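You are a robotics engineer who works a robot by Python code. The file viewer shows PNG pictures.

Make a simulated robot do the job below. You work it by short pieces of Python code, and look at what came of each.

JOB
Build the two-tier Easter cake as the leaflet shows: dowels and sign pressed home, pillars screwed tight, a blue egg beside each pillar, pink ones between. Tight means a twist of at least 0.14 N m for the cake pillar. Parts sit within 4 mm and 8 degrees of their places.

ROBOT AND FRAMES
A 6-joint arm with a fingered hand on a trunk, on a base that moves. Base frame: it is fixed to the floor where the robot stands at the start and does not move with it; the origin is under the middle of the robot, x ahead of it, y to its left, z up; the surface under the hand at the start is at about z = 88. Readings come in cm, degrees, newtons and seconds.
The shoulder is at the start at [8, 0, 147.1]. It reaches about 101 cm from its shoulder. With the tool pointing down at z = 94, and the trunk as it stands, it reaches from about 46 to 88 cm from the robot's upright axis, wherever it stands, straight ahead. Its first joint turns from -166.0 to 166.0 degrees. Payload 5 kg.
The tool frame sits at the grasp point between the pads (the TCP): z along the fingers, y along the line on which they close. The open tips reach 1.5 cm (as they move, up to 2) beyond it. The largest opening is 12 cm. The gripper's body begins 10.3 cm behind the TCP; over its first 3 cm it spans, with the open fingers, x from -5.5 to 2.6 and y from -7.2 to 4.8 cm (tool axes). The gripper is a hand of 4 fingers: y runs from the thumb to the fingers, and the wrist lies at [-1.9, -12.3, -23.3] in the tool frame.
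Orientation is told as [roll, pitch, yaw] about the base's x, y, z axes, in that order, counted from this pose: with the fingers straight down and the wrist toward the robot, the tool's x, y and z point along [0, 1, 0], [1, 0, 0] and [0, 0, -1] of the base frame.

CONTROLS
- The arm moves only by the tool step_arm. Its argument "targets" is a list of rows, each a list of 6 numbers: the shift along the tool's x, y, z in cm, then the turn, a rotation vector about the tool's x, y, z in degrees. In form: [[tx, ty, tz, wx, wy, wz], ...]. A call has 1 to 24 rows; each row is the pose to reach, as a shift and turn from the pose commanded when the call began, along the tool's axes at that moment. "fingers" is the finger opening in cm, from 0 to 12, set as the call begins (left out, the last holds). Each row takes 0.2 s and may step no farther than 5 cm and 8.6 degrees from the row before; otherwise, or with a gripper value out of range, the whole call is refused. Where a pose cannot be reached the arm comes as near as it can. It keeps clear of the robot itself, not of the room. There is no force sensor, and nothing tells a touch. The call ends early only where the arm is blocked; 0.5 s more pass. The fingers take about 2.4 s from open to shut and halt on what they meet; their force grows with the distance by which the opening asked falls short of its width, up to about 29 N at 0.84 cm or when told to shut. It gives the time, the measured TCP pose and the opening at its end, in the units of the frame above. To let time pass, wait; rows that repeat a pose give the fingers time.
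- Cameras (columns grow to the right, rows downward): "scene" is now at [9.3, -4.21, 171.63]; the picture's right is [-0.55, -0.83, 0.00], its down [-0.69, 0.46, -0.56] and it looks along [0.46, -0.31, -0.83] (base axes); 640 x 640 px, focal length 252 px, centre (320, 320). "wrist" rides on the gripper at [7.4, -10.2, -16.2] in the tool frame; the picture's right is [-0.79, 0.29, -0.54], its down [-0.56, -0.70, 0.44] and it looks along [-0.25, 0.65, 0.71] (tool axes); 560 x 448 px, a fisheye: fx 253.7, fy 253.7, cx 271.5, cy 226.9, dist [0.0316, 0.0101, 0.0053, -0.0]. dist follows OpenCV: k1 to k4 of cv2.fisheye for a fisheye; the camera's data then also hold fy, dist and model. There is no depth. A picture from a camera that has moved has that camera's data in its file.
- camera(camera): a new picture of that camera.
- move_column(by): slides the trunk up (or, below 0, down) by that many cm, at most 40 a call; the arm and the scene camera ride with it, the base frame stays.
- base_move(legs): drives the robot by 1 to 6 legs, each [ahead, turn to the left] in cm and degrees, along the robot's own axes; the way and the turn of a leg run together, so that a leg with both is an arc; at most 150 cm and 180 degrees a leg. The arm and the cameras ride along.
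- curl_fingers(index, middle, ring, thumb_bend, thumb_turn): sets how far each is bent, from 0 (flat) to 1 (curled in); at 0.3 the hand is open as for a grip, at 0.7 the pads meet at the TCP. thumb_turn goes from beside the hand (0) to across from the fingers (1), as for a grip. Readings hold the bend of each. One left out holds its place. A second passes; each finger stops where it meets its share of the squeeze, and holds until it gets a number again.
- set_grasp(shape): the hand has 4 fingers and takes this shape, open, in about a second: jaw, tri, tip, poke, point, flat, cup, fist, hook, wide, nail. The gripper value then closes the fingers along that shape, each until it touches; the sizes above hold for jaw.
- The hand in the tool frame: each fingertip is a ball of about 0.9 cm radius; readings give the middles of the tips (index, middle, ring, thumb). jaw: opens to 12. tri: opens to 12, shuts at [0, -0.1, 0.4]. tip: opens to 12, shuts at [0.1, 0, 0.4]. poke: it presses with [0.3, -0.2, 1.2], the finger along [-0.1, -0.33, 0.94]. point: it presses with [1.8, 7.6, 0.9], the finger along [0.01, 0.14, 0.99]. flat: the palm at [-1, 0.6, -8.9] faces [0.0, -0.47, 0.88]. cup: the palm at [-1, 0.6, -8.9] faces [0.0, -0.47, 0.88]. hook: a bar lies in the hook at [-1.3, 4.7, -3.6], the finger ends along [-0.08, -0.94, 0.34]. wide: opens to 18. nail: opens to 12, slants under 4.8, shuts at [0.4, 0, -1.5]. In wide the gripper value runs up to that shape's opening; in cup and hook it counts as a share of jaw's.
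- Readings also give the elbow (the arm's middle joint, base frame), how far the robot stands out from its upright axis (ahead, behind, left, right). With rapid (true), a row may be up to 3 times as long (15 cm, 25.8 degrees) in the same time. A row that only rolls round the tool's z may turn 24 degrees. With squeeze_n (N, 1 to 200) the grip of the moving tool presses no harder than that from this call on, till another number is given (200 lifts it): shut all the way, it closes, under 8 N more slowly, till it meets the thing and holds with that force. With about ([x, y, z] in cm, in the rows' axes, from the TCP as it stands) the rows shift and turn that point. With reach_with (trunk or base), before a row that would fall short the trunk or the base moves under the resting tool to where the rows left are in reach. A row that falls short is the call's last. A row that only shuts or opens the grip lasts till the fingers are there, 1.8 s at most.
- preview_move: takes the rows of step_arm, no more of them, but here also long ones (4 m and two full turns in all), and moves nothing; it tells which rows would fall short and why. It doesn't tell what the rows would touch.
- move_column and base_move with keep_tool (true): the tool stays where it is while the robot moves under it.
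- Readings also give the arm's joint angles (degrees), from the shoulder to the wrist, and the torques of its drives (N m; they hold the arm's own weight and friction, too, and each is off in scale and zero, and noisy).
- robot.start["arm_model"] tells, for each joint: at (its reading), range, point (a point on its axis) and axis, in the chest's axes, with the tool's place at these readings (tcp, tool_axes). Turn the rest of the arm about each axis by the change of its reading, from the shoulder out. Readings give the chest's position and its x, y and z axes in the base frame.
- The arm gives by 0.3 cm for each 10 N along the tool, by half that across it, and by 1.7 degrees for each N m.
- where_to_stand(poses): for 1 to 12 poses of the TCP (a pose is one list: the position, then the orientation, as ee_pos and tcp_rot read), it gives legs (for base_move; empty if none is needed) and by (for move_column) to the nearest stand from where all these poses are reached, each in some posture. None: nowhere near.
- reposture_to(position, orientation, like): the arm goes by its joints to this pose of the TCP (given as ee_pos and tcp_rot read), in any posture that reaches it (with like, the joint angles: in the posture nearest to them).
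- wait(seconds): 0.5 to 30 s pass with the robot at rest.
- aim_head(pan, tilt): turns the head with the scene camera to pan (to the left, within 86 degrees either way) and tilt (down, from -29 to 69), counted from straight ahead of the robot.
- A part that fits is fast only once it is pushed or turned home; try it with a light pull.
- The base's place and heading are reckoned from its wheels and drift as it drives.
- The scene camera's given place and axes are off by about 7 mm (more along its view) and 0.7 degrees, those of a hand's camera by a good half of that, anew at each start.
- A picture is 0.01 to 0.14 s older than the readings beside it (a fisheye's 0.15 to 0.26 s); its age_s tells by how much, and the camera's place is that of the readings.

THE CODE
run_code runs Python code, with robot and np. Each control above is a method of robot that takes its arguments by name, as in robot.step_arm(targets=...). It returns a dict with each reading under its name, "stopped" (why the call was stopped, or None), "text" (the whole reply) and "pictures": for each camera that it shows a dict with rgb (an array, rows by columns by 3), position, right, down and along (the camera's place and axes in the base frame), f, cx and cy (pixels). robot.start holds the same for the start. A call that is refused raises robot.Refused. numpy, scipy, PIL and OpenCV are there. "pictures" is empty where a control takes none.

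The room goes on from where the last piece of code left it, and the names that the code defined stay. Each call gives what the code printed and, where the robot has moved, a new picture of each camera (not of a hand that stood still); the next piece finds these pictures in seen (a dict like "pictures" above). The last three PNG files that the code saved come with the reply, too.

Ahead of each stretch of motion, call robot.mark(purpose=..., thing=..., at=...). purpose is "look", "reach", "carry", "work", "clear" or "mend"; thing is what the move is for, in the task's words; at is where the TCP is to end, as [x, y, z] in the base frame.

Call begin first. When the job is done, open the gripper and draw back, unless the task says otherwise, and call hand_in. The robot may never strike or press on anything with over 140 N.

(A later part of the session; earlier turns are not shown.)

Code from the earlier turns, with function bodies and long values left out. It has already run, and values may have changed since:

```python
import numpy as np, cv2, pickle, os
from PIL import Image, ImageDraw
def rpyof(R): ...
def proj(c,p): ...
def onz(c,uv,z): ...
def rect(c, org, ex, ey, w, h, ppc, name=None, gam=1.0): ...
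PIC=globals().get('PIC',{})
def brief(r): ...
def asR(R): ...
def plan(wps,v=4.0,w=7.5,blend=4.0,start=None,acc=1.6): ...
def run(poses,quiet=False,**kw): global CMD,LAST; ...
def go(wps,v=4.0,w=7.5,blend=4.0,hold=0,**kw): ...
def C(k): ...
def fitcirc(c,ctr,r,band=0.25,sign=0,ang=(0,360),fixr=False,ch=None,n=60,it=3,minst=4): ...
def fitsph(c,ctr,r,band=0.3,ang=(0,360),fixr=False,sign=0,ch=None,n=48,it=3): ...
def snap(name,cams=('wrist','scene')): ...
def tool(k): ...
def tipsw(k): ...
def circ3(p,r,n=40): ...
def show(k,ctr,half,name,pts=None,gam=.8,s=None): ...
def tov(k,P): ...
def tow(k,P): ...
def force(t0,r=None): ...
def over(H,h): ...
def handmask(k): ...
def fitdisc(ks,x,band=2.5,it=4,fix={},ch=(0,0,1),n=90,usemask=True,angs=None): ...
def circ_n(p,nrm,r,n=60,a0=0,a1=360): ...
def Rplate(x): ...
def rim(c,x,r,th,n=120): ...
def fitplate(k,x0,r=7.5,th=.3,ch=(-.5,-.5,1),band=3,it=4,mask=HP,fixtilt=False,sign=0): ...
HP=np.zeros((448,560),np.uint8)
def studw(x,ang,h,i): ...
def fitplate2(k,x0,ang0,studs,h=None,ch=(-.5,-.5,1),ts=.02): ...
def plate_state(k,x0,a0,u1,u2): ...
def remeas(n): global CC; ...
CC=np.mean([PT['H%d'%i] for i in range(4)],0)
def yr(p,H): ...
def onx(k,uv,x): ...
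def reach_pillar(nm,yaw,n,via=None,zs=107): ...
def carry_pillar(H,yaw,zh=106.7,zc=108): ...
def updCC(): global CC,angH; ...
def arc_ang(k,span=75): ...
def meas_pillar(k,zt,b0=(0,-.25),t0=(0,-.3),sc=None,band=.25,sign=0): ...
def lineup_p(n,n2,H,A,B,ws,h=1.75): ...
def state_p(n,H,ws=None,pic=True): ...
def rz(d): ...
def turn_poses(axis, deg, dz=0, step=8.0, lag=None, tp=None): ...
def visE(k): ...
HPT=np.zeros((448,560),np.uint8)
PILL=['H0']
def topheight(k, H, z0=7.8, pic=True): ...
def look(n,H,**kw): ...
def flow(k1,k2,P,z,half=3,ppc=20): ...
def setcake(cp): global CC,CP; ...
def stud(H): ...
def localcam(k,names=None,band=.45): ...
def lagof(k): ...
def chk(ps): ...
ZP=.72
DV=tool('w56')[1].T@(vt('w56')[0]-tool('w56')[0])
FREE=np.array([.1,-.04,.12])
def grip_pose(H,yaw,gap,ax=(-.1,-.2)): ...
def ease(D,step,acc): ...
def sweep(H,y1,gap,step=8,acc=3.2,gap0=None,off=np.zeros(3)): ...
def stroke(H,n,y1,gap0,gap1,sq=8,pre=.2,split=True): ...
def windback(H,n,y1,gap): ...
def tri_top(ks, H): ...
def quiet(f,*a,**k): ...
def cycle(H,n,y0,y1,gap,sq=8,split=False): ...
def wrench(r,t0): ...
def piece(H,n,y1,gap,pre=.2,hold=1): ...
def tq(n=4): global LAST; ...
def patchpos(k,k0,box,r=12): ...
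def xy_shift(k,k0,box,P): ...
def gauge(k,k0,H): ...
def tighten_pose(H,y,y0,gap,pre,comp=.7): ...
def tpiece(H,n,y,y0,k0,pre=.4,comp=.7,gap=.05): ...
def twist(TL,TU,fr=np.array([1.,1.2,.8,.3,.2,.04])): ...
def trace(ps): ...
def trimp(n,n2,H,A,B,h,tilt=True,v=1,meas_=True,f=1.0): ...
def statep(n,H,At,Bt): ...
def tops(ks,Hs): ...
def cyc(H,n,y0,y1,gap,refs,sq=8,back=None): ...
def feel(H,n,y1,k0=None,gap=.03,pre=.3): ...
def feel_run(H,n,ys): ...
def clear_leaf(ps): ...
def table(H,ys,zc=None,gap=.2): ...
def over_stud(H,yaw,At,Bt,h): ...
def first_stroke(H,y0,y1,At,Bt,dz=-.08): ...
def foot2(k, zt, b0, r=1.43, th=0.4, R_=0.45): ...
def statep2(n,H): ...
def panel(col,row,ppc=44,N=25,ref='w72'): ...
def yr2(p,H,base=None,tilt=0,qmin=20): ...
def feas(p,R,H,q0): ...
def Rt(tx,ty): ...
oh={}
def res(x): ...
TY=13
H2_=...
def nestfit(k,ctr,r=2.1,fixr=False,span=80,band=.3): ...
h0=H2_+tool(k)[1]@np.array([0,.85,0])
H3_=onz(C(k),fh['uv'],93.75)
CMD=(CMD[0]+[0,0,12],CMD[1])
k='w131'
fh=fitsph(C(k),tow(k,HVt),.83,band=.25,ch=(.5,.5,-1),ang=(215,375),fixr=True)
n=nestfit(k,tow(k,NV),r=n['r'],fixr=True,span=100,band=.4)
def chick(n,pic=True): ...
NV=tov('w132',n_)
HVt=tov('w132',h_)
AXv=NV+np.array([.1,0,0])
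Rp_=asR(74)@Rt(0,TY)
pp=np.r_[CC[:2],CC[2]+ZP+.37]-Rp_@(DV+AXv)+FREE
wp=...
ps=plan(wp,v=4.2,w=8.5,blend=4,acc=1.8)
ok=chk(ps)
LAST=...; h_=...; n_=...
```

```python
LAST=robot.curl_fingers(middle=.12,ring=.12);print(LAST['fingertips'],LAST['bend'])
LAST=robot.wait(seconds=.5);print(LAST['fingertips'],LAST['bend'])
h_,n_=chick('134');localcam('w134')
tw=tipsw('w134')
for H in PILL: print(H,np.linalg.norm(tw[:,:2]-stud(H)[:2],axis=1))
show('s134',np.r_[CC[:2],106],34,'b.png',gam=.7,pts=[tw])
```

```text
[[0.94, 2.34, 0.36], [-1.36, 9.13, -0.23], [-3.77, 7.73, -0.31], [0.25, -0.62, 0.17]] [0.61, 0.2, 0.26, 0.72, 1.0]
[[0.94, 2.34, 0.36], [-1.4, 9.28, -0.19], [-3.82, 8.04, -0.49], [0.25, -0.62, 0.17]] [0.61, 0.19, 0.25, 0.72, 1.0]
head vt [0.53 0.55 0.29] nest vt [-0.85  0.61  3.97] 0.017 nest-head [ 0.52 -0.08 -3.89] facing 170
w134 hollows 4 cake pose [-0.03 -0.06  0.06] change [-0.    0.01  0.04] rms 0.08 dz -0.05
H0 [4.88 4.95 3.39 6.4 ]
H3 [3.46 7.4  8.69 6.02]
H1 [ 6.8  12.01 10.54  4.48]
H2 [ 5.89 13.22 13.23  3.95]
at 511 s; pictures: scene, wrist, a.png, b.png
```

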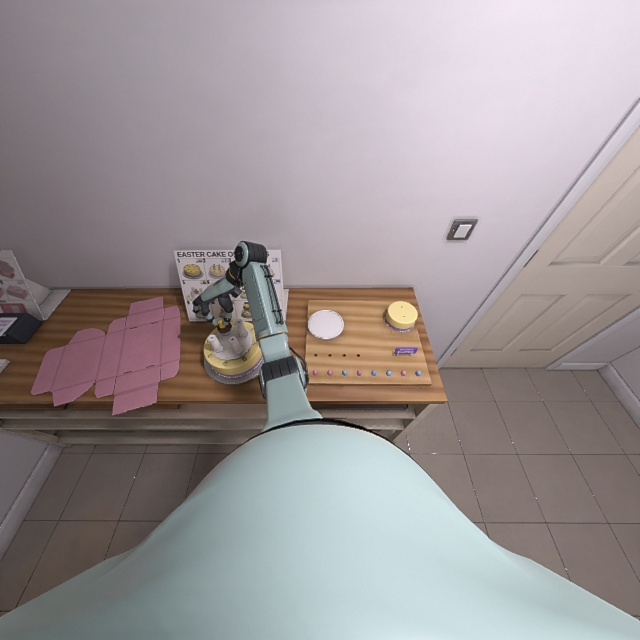

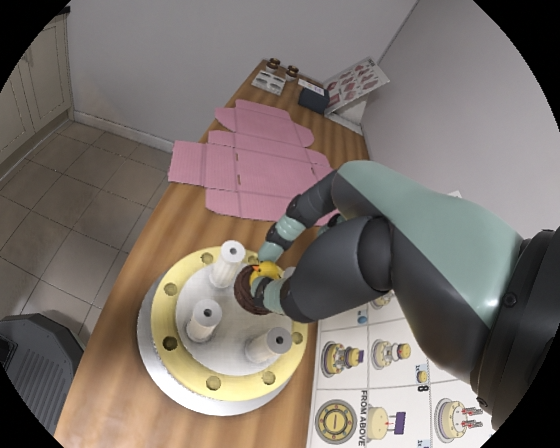

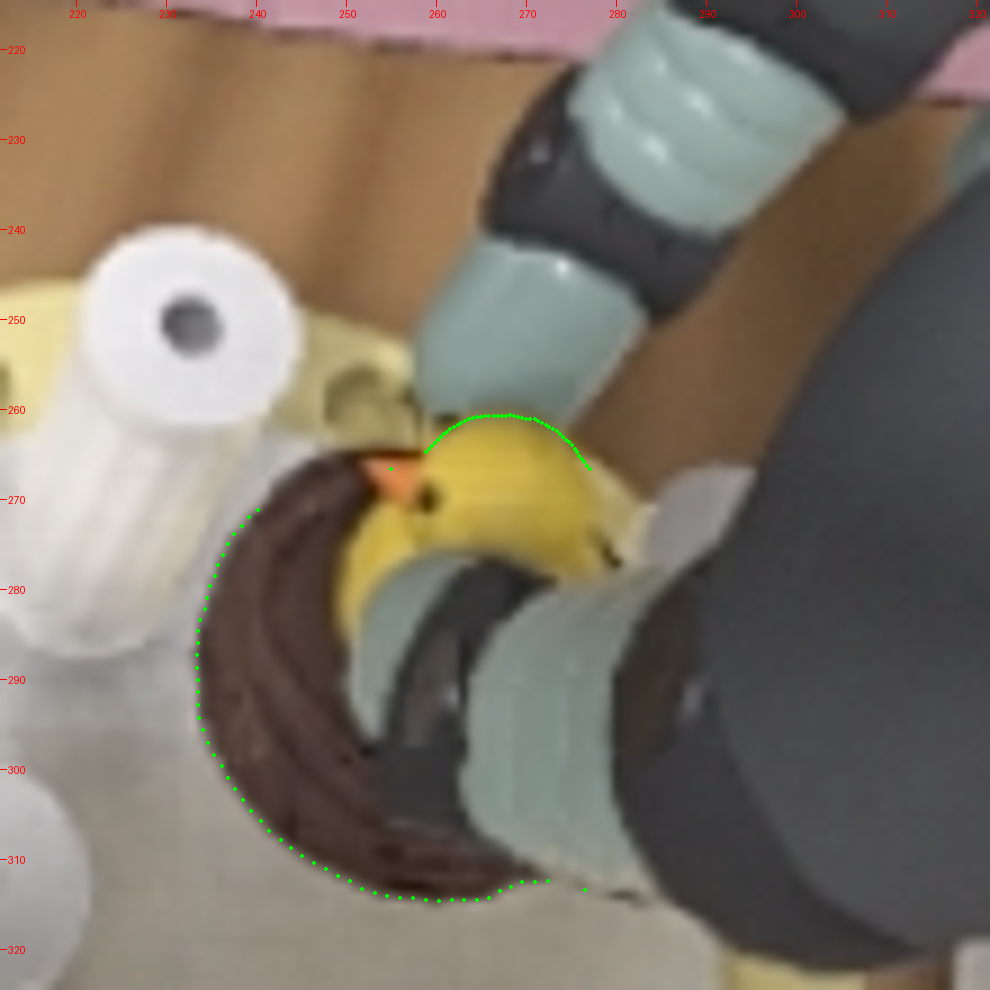

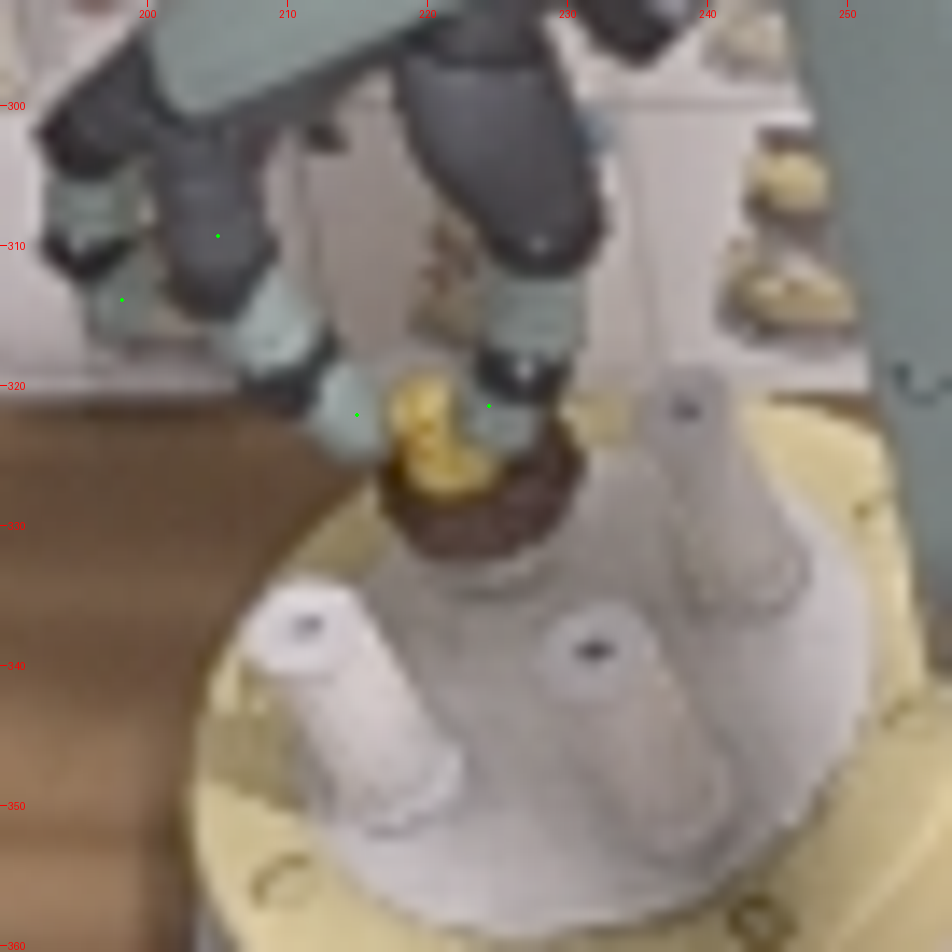

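```python
NV=tov('w134',n_) if False else NV
h_,n_=tow('w134',HVt),tow('w134',np.array([-.85,.61,3.97]));ax_=n_+np.array([-.1,0,0]);d=CC-ax_;d[2]=0;print(d)
T0=np.array(LAST['joint torques'])
p1=CMD[0]+d;p1[2]=102.9
go([(p1,CMD[1])],v=1.8,hold=1)
print(force(T0));snap('135',('wrist',));localcam('w135');h_,n_=chick('135');quiet(localcam,'w135');print(tow('w135',np.array([-.85,.61,3.97]))-CC,tow('w135',HVt)-CC)
show('s135',np.r_[CC[:2],103],30,'b.png',gam=.7)
```

```text
[0.11 0.03 0.  ]
t 512.0 pos [60.2, -11.54, 102.35] rot [13.3, -0.2, 74.0] w 1.57 q [-17.9, 35.7, 0.0, 69.7, 38.6, -95.7, -51.4] stop None
[-0.07  0.15 -1.08]
w135 hollows 4 cake pose [ 0.03 -0.09 -0.15] change [ 0.06 -0.03 -0.21] rms 0.16 dz 0.24
head vt [0.53 0.55 0.3 ] nest vt [-0.83  0.6   3.97] 0.017 nest-head [ 0.51 -0.07 -3.89] facing 173
[0.01 0.03 1.99] [-0.51  0.1   5.88]
at 512 s; pictures: scene, wrist, a.png, b.png
```

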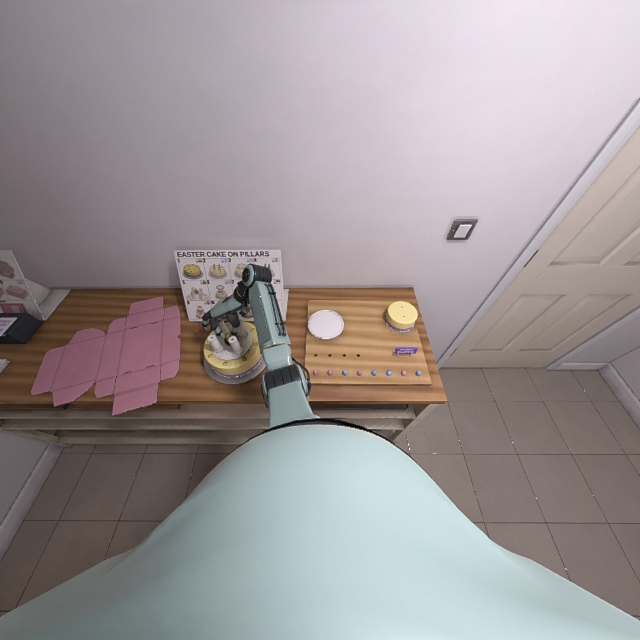

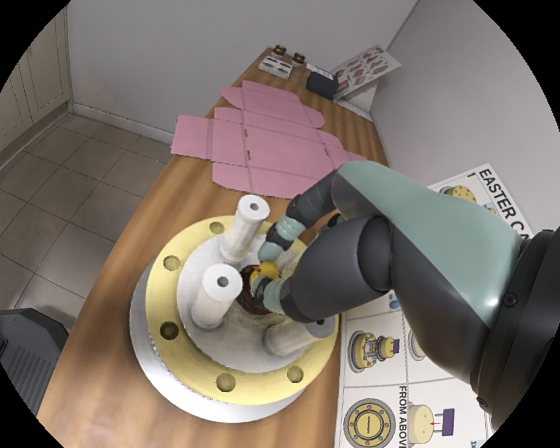

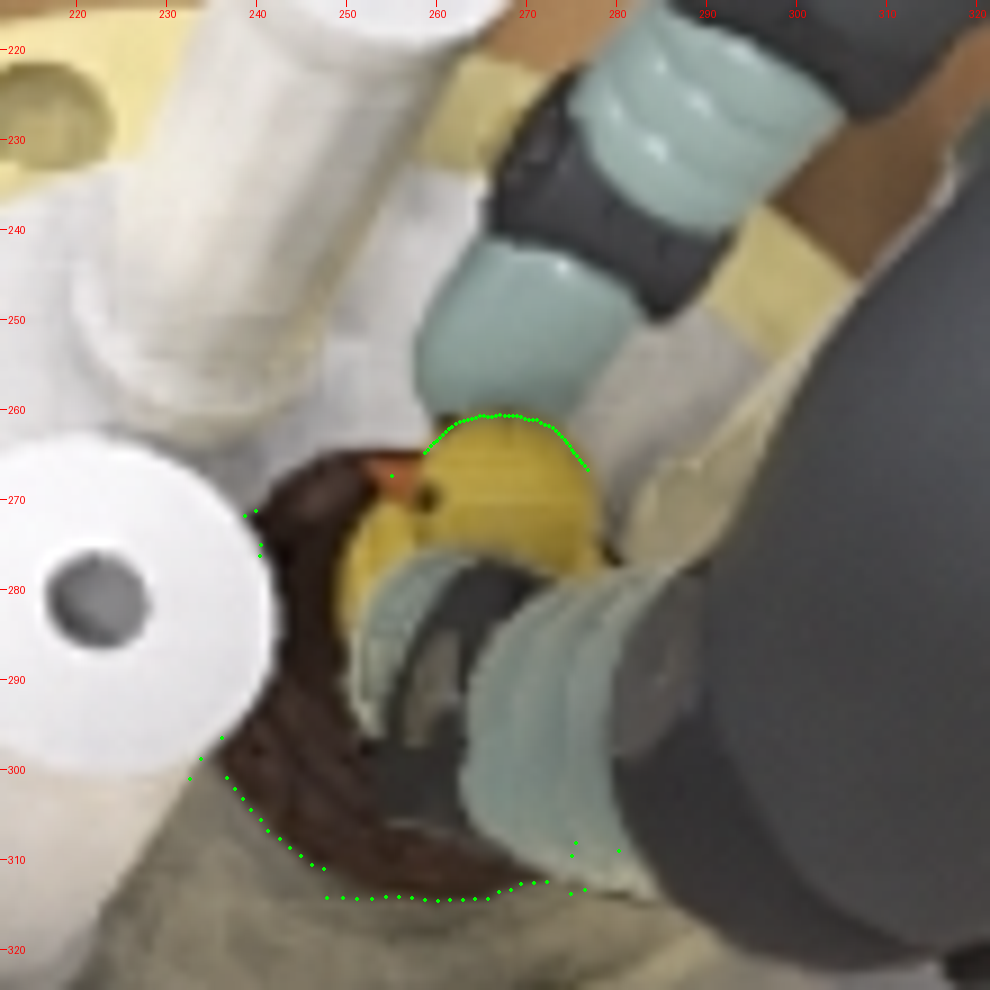

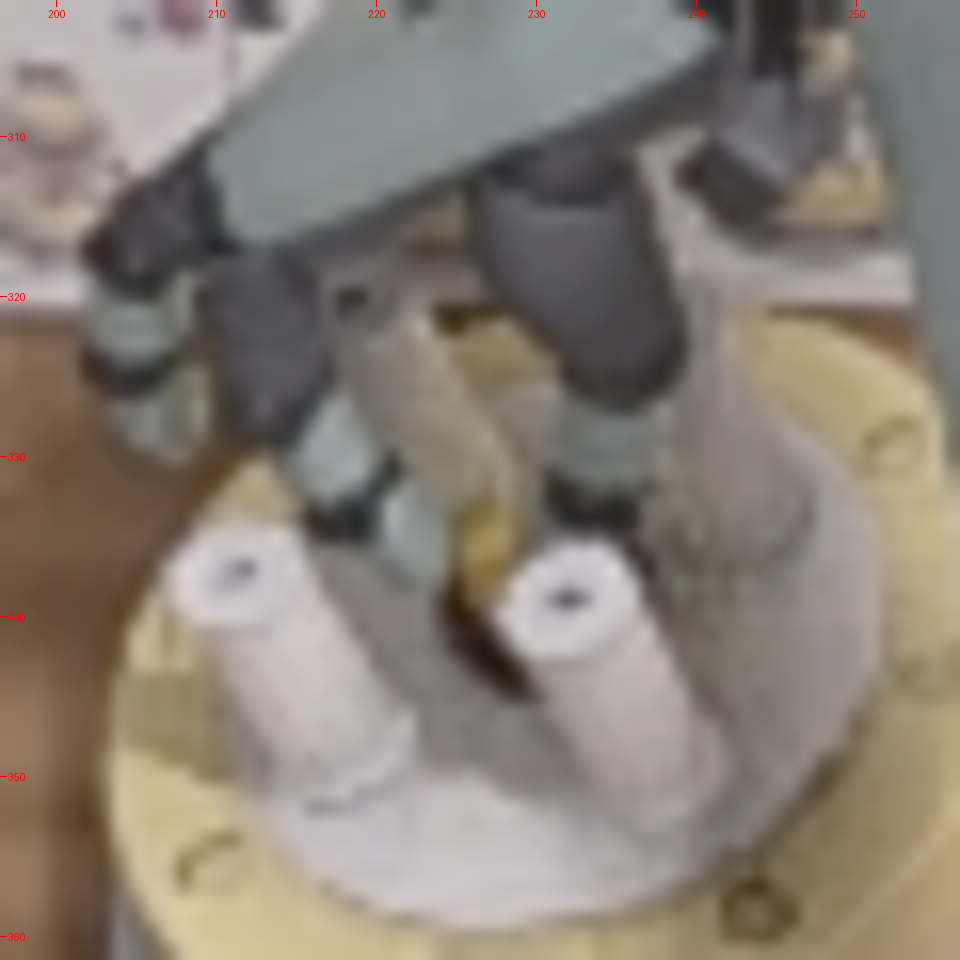

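```python
snap('136',('wrist',));localcam('w136');n_=tow('w136',np.array([-.85,.61,3.97]));h_=tow('w136',HVt);print(n_-CC,h_-CC)
dz=(CC[2]+ZP+4.22)-h_[2];print(dz)
T0=np.array(LAST['joint torques']);p1=CMD[0]+[.08,0,dz-.05]
go([(p1,CMD[1])],v=.35,hold=2)
print(force(T0),LAST['fingertips']);h_,n_=chick('137');localcam('w137');print(tow('w137',np.array([-.85,.61,3.97]))-CC,tow('w137',HVt)-CC)
```

```text
w136 hollows 4 cake pose [ 0.04 -0.09 -0.15] change [0. 0. 0.] rms 0.16 dz 0.24
[0.01 0.03 1.99] [-0.51  0.1   5.88]
-0.9367110649266834
t 513.0 pos [60.27, -11.52, 101.71] rot [13.2, -0.3, 74.0] w 1.57 q [-17.9, 35.8, 0.0, 68.3, 38.6, -94.6, -52.1] stop None
[0.78 0.44 2.13] [[0.94, 2.34, 0.36], [-1.4, 9.28, -0.19], [-3.82, 8.04, -0.49], [0.25, -0.62, 0.17]]
head vt [0.52 0.56 0.28] nest vt [-0.84  0.61  3.97] 0.018 nest-head [ 0.5  -0.07 -3.9 ] facing 174
w137 hollows 4 cake pose [-0.06 -0.11 -0.02] change [-0.09 -0.02  0.13] rms 0.13 dz -0.04
[0.17 0.08 1.08] [-0.34  0.14  4.97]
at 513 s; pictures: scene, wrist, a.png
```

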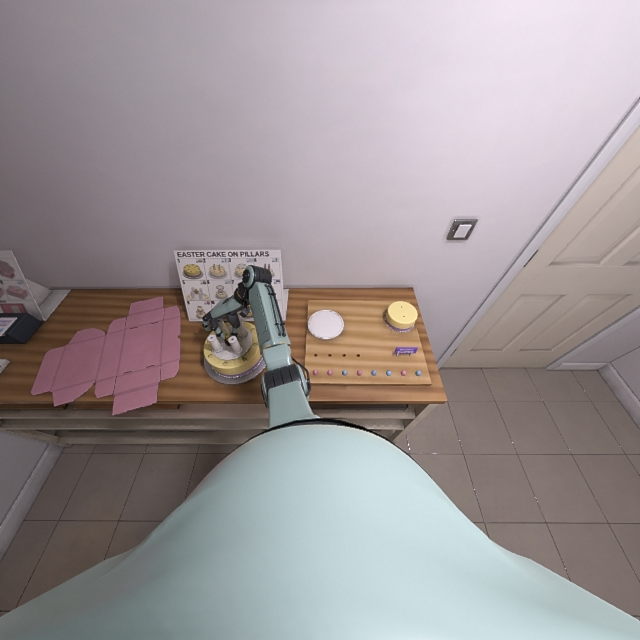

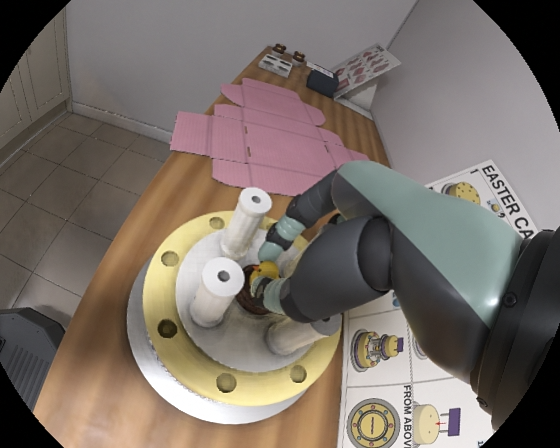

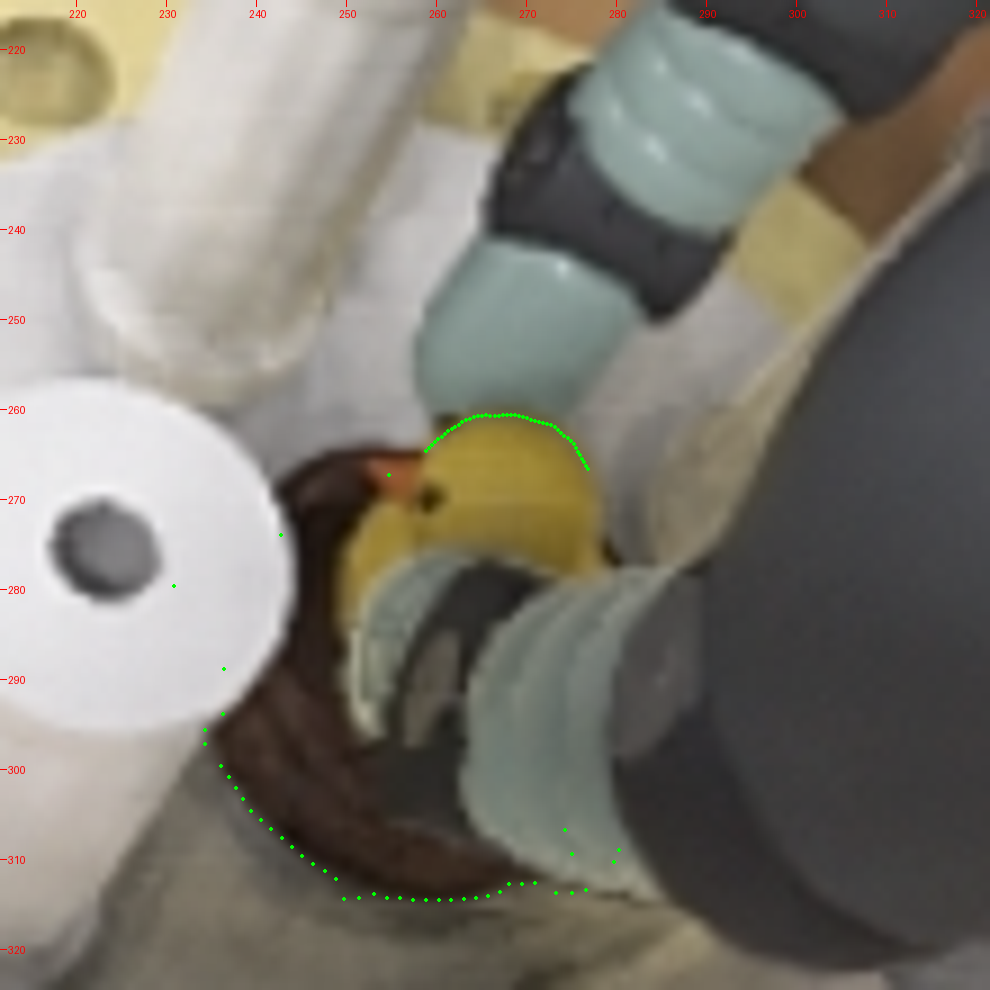

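```python
run([(CMD[0]+[-.03,-.04,-.15],CMD[1])]*2,quiet=True);print(force(T0),LAST['ee_pos'])
robot.mark(purpose="clear",thing="chick",at=[float(CMD[0][0]),float(CMD[0][1]),109.5])
LAST=robot.curl_fingers(index=.52,thumb_bend=.6);print(LAST['fingertips'],LAST['bend'])
h_,n_=chick('138');localcam('w138')
k='w138';fh=fitsph(C(k),tow(k,HVt),.83,band=.25,ch=(.5,.5,-1),ang=(200,380));print(onz(C(k),fh['uv'],CC[2]+4.93)-CC,fh['r'])
```

```text
[0.42 0.5  4.35] [60.31, -11.52, 101.72]
[[0.82, 3.54, 0.44], [-1.41, 10.32, -0.52], [-3.87, 9.51, -1.12], [0.12, -2.43, 0.35]] [0.52, 0.14, 0.15, 0.6, 1.0]
head vt [0.45 0.5  0.29] nest vt [-0.43  0.99  4.06] 0.133 nest-head [ 0.15  0.48 -3.87] facing 169
w138 hollows 4 cake pose [-0.02 -0.09 -0.1 ] change [ 0.04  0.01 -0.08] rms 0.10 dz -0.03
[-0.47 -0.22  4.93] 0.9020171282235019
at 515 s; pictures: scene, wrist, a.png
```

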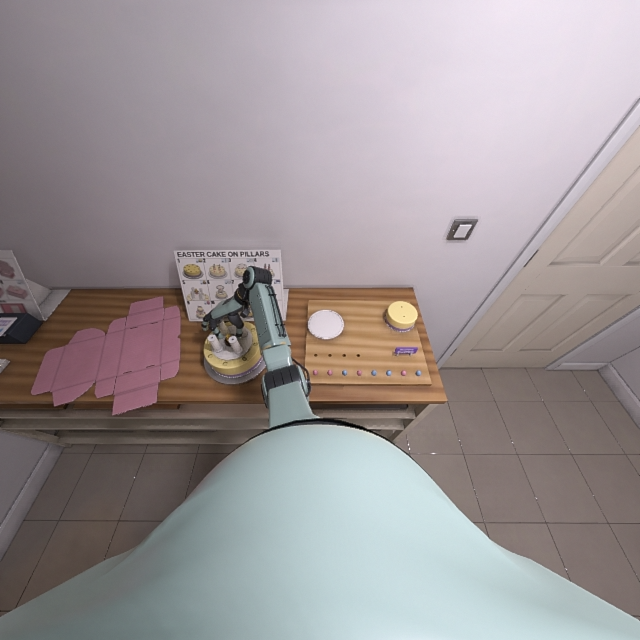

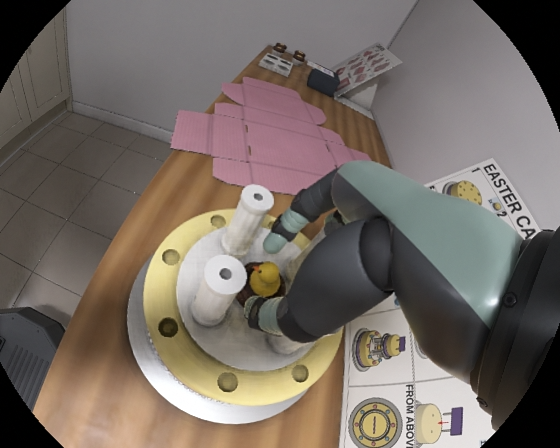

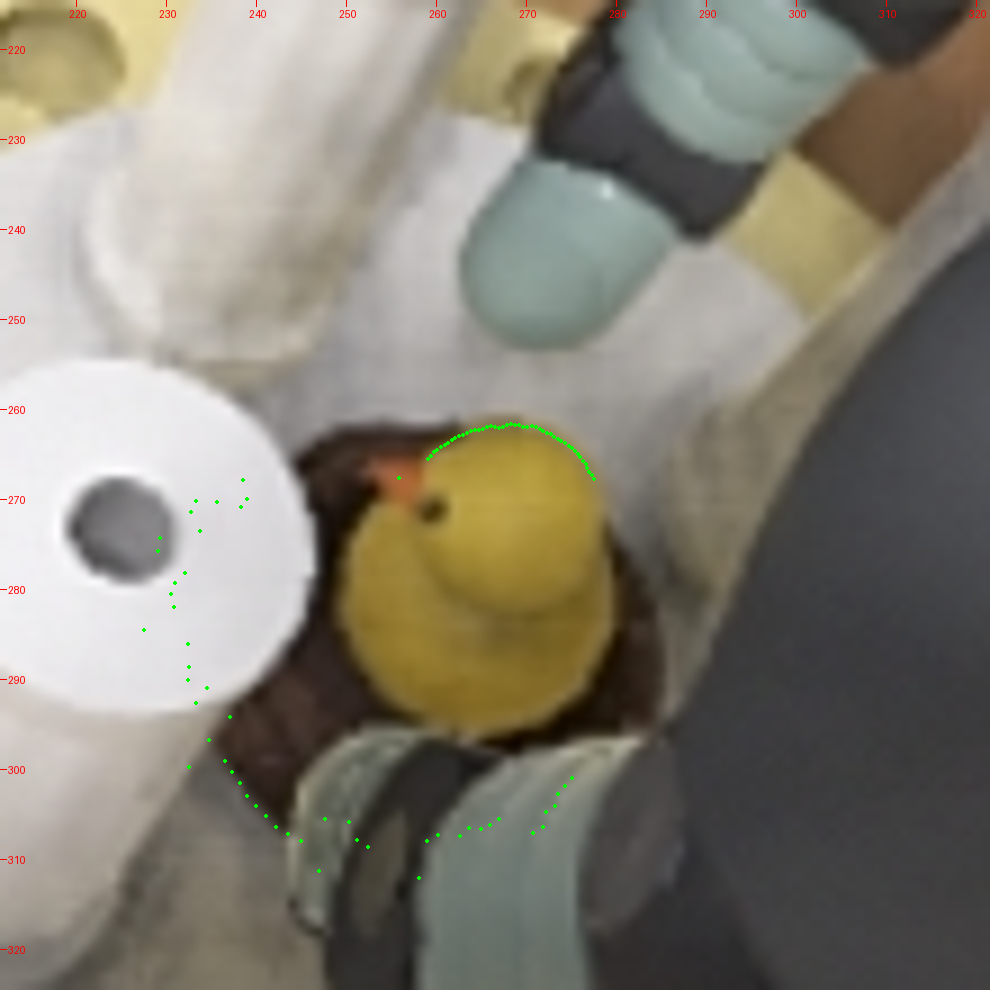

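```python
go([(CMD[0]+[0,0,7.6],CMD[1])],v=2.5,hold=0,squeeze_n=25)
snap('139');localcam('w139')
ob=[];ob2=[]
for k in ['w138','w139']:
    quiet(localcam,k);c=C(k);h0=CC+[-.3,0,4.93];fh=fitsph(c,h0,.83,band=.2,ch=(.5,.5,-1),ang=(200,380),fixr=True);fb=fitsph(c,CC+[0,0,3.35],1.27,band=.3,ch=(.5,.5,-1),fixr=True)
    print(k,'head',onz(c,fh['uv'],h0[2])-CC,fh['mad'],'body',onz(c,fb['uv'],CC[2]+3.35)-CC,fb['mad'])
show('w139',CC+[0,0,3],45,'a.png',pts=[fh['e'],fb['e'],circ3(CC+[0,0,1.1],2.45,24)],gam=.9)
TP=np.array([68.57,-46.72,90.8]);ims=[]
for k in ['w93','w94','w76','w106']:
    a=rect(C(k),TP+[9,9,0],[0,-1,0],[-1,0,0],18,18,28).astype(float);g=a.mean(2);m=np.median(g[200:300,200:300]);ims.append(np.clip((g-m)*8+128,0,255).astype(np.uint8))
Image.fromarray(np.vstack([np.hstack(ims[:2]),np.hstack(ims[2:])])).save('b.png')
el_=[]
for k in PIC:
    c=C(k);u=proj(c,TP)
    if k[0]=='w' and 15<u[0]<545 and 15<u[1]<433 and not HPT[int(u[1]),int(u[0])]:
        d=c['position']-TP;el_.append((round(np.degrees(np.arctan2(d[2],np.hypot(*d[:2])))),k,round(np.linalg.norm(d))))
print(sorted(el_)[:10])
```

```text
t 516.4 pos [60.29, -11.54, 109.13] rot [13.1, -0.2, 74.0] w 4.58 q [-17.9, 38.3, 0.0, 76.5, 39.6, -103.0, -45.4] stop None
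w139 hollows 4 cake pose [-0.06  0.03 -0.02] change [-0.04  0.12  0.08] rms 0.11 dz 0.01
w138 head [-0.43 -0.13  4.93] 0.009049491278935706 body [-0.14 -0.25  3.35] 0.020884389448391962
w139 head [-0.45 -0.09  4.93] 0.011957999372976539 body [-0.2  -0.16  3.35] 0.03781436712495587
[(21, 'w33', 55), (21, 'w34a', 59), (22, 'w31', 55), (22, 'w32', 55), (24, 'w10', 56), (24, 'w29', 49), (24, 'w30', 49), (26, 'w45', 52), (27, 'w43', 52), (27, 'w44', 52)]
at 516 s; pictures: scene, wrist, a.png, b.png
```

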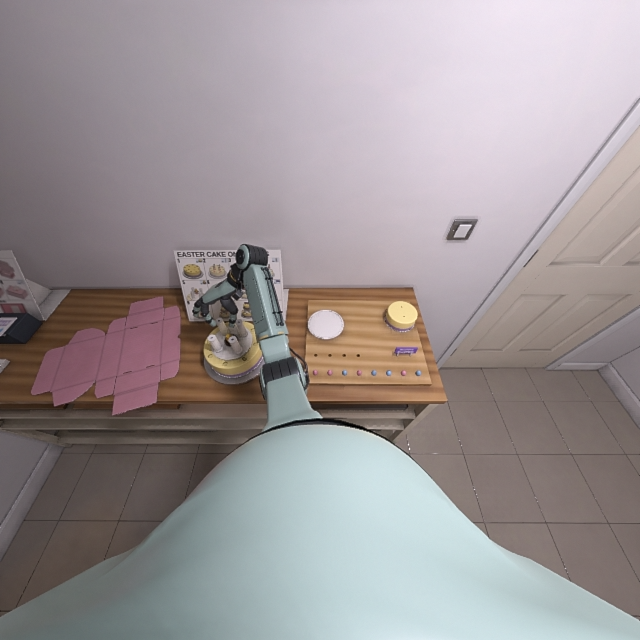

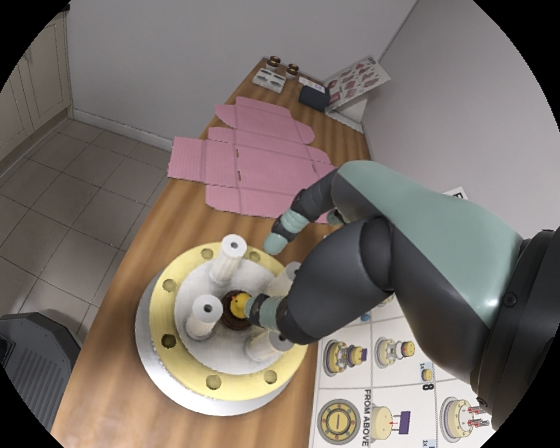

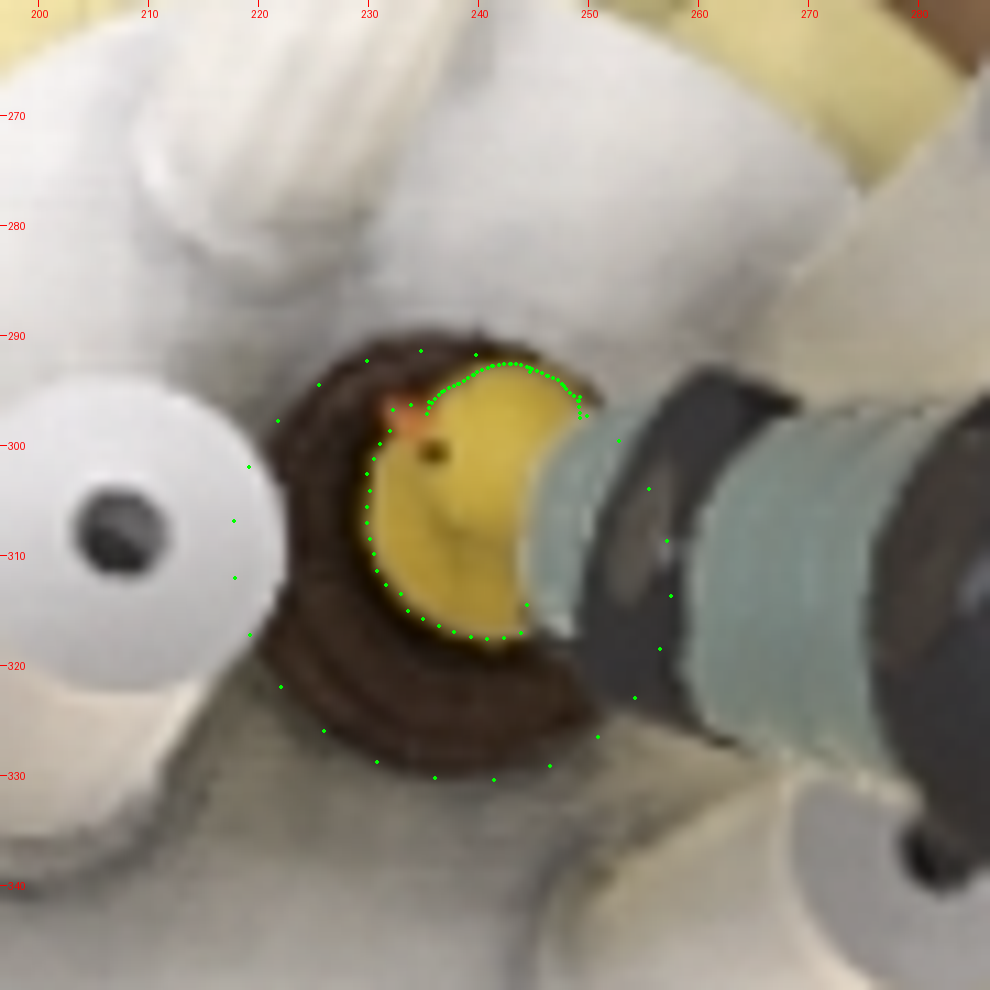

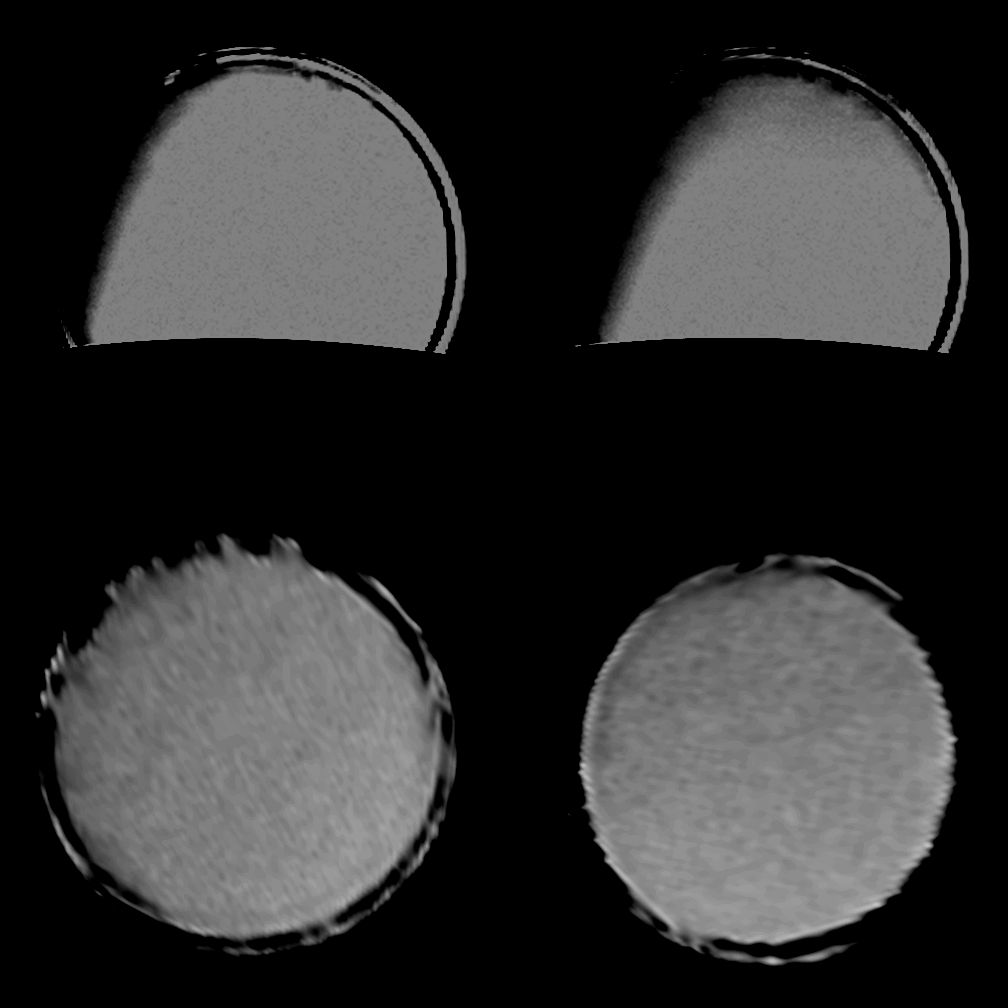

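```python
ims=[np.array(show(k,TP,38,None,s=9,gam=.7)) for k in ['w33','w34a','w31','w10']]
Image.fromarray(np.vstack([np.hstack([cv2.resize(a,(684,684)) for a in ims[:2]]),np.hstack([cv2.resize(a,(684,684)) for a in ims[2:]])])).save('a.png')
ims=[np.array(show(k,TP,h,None,s=s_,gam=.8)) for k,h,s_ in [('w76',55,6),('w47',66,5)]]
Image.fromarray(np.hstack([cv2.resize(a,(660,660)) for a in ims])).save('b.png')
for k in ['w33','w34a','w31','w10','w76','w47']:
    d=C(k)['position']-TP;print(k,np.degrees(np.arctan2(d[1],d[0])))
```

```text
w33 109.33647012445047
w34a 115.60963091465297
w31 108.84532383274554
w10 104.56053412210754
w76 -147.92832472032651
w47 -173.22681592517688
at 516 s; pictures: a.png, b.png
```

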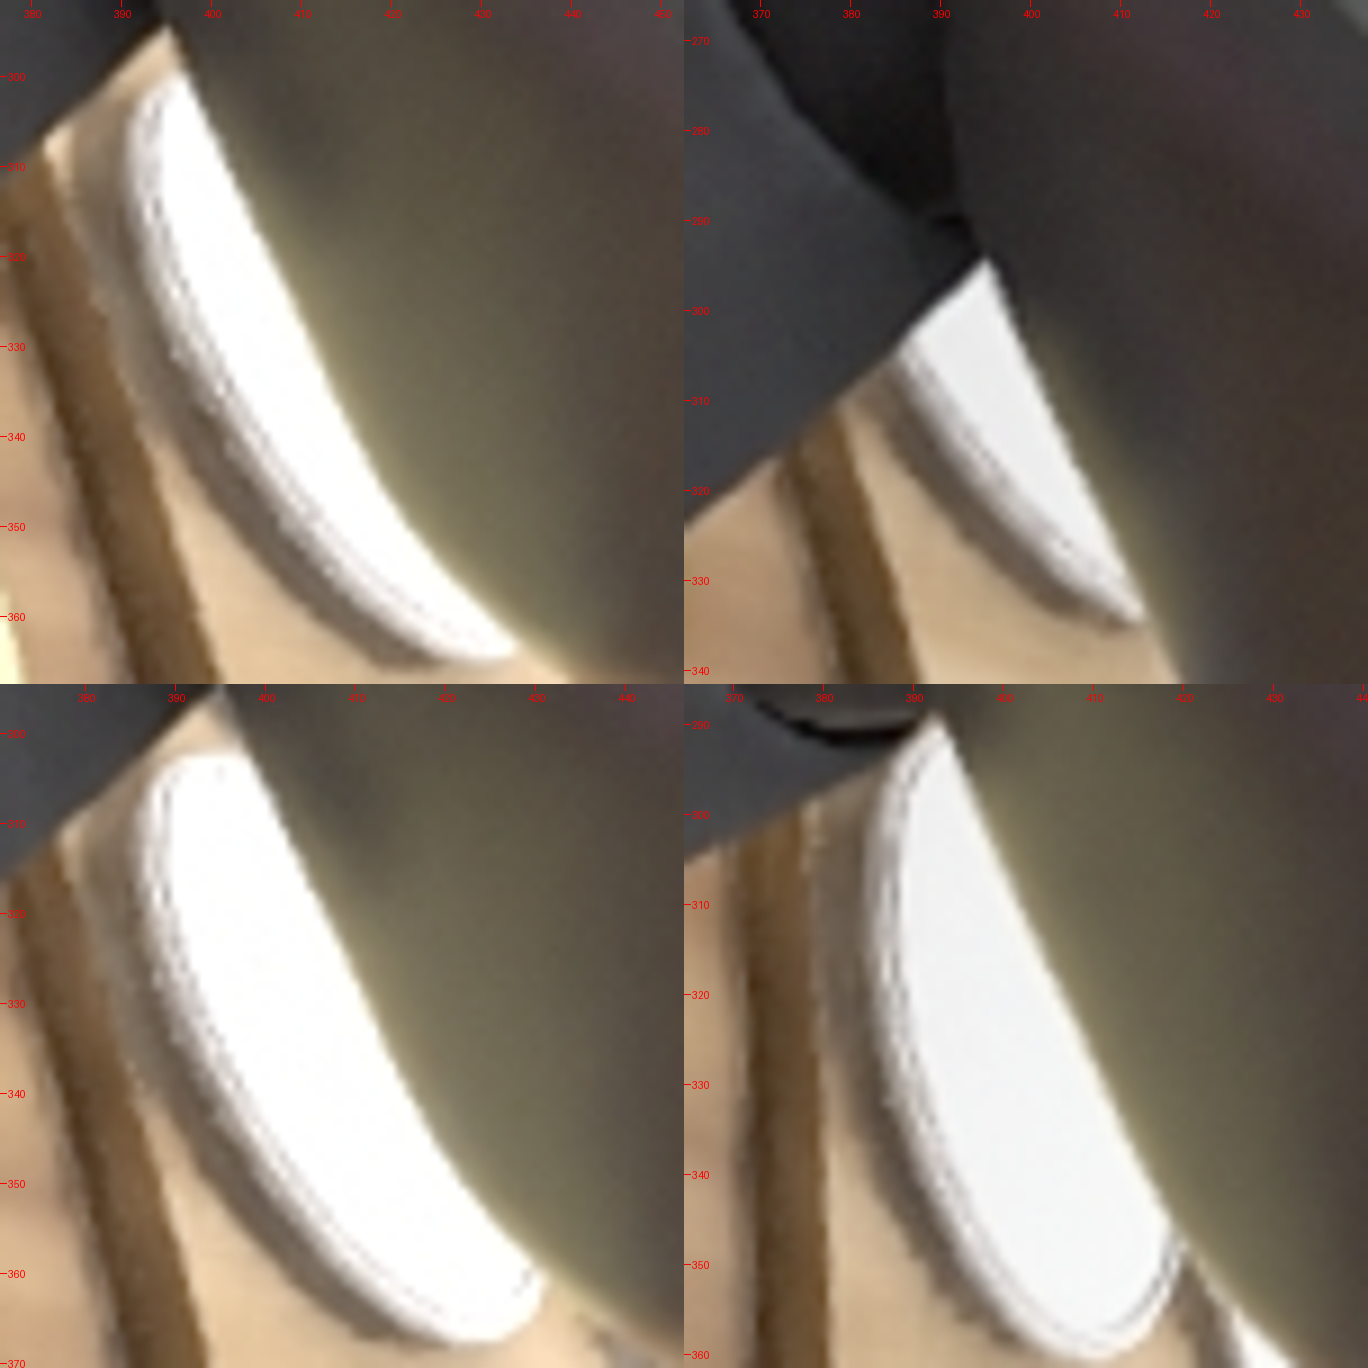

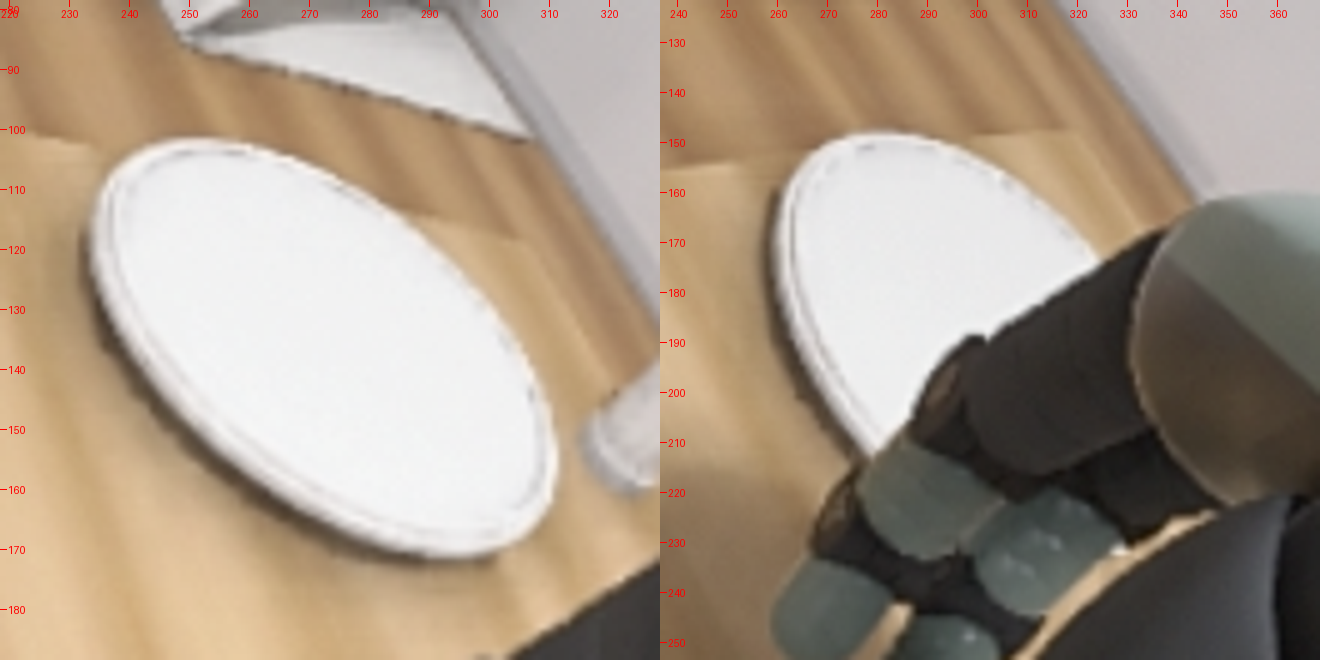

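```python
Rg=asR(14)@Rt(-1.7,0)
TPc=np.array([68.57,-46.72,91.04]);tg=np.r_[TPc[:2],90.5]-asR(14)@np.array([-.6,-.05,0])+FREE*[1,1,0]
robot.mark(purpose="reach",thing="top plate",at=[float(v) for v in tg])
LAST=robot.set_grasp(shape='wide');print(LAST['fingertips'])
s=CMD[0]
wp=[([62,-24,109],asR(50)@Rt(0,6)),([67.5,-43,100],asR(17)),(tg+[0,0,3.2],Rg,2)]
ps=plan(wp,blend=5);ok=chk(ps);HANDP=np.array([[7.4,-10.2,-16.2],[0,10.5,-2],[-4,10.5,-2],[0,-10,-2],[2.9,6,-8],[-6,5,-8],[-5.5,-7.2,-12],[2.6,-7.2,-12],[-1.9,-12.3,-23.3]]);clear_leaf(ps)
print([(p,round(rpyof(R)[2])) for p,R in ps])
```

```text
[[0.84, 9.79, -1.75], [-1.38, 10.11, -1.73], [-3.51, 9.96, -2.16], [0.23, -9.88, -1.64]]
rows 14 err 0.00 step 6 margin 12 [  8.  24.   0.  76.  20. -66. -32.]
leaflet [28.33  7.62  7.61 25.26 13.41 14.31 23.87 25.35 31.57]
[(array([ 60.72, -12.64, 109.33]), 72), (array([ 61.03, -15.36, 109.25]), 66), (array([ 61.45, -19.09, 109.14]), 59), (array([ 61.97, -22.76, 108.75]), 52), (array([ 62.75, -26.43, 107.74]), 46), (array([ 63.72, -29.96, 106.18]), 40), (array([ 64.73, -33.44, 104.53]), 34), (array([ 65.74, -36.92, 102.88]), 28), (array([ 66.74, -40.36, 101.23]), 22), (array([ 67.4 , -42.58,  99.62]), 17), (array([ 67.79, -43.83,  98.13]), 16), (array([ 68.11, -44.8 ,  96.42]), 15), (array([ 68.41, -45.68,  94.66]), 14), (array([ 68.57, -46.17,  93.7 ]), 14)]
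at 517 s; pictures: scene, wrist
```

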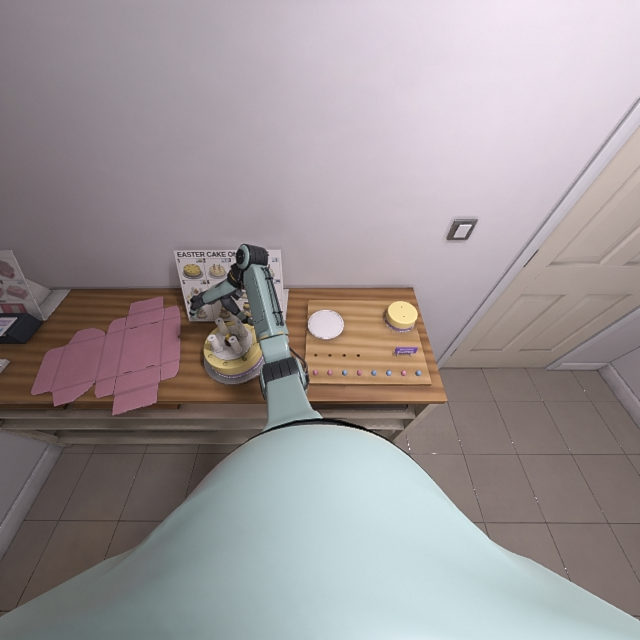

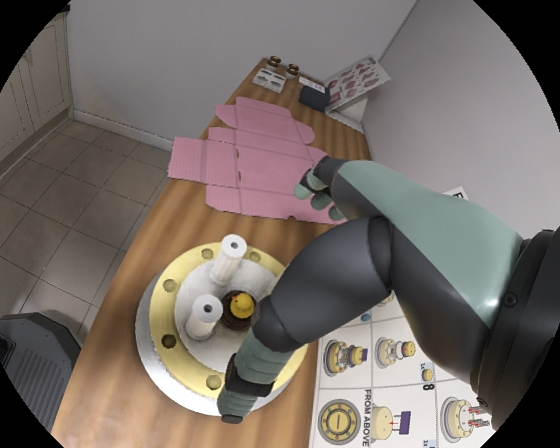

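```python
snap('140');
run(ps+ps[-1:],fingers=16.3);print(LAST['fingertips'])
snap('141');k='w141'
x,sd,e,mad=fitplate(k,np.r_[TPc,0,0],r=7.5,th=.6,mask=HP,fixtilt=True);print(x,sd,mad,len(e))
show(k,TPc,130,'a.png',pts=[e,tipsw(k)],gam=1)
ob=[]
for k in ['w76','w47','w106','w94','w141']:
    x,sd,e,mad=fitplate(k,np.r_[TPc,0,0],r=7.5,th=.6,mask=HP if k=='w141' else HPT,fixtilt=True);print(k,x[:3],sd[:3],'%.2f'%mad,len(e))
```

```text
t 520.7 pos [68.25, -46.27, 93.54] rot [-0.1, -1.4, 14.2] w 16.32 q [8.5, 23.8, 0.0, 76.0, 19.5, -66.5, -32.2] stop None
[[0.82, 8.93, -1.08], [-1.45, 9.01, -0.99], [-3.62, 9.04, -1.53], [-0.01, -9.24, -1.09]]
[ 68.72 -46.8   91.03   0.     0.  ] [0.02 0.01 0.03 0.03 0.03] 0.1940444894948372 65
w76 [ 68.63 -46.69  91.12] [0.04 0.03 0.03] 0.13 96
w47 [ 66.7  -47.35  92.21] [0.13 0.06 0.1 ] 0.22 59
w106 [ 68.53 -47.28  90.85] [0.01 0.07 0.04] 0.16 113
w94 [ 68.46 -46.71  91.07] [0.01 0.01 0.02] 0.13 78
w141 [ 68.72 -46.8   91.03] [0.02 0.01 0.03] 0.19 65
at 521 s; pictures: scene, wrist, a.png
```

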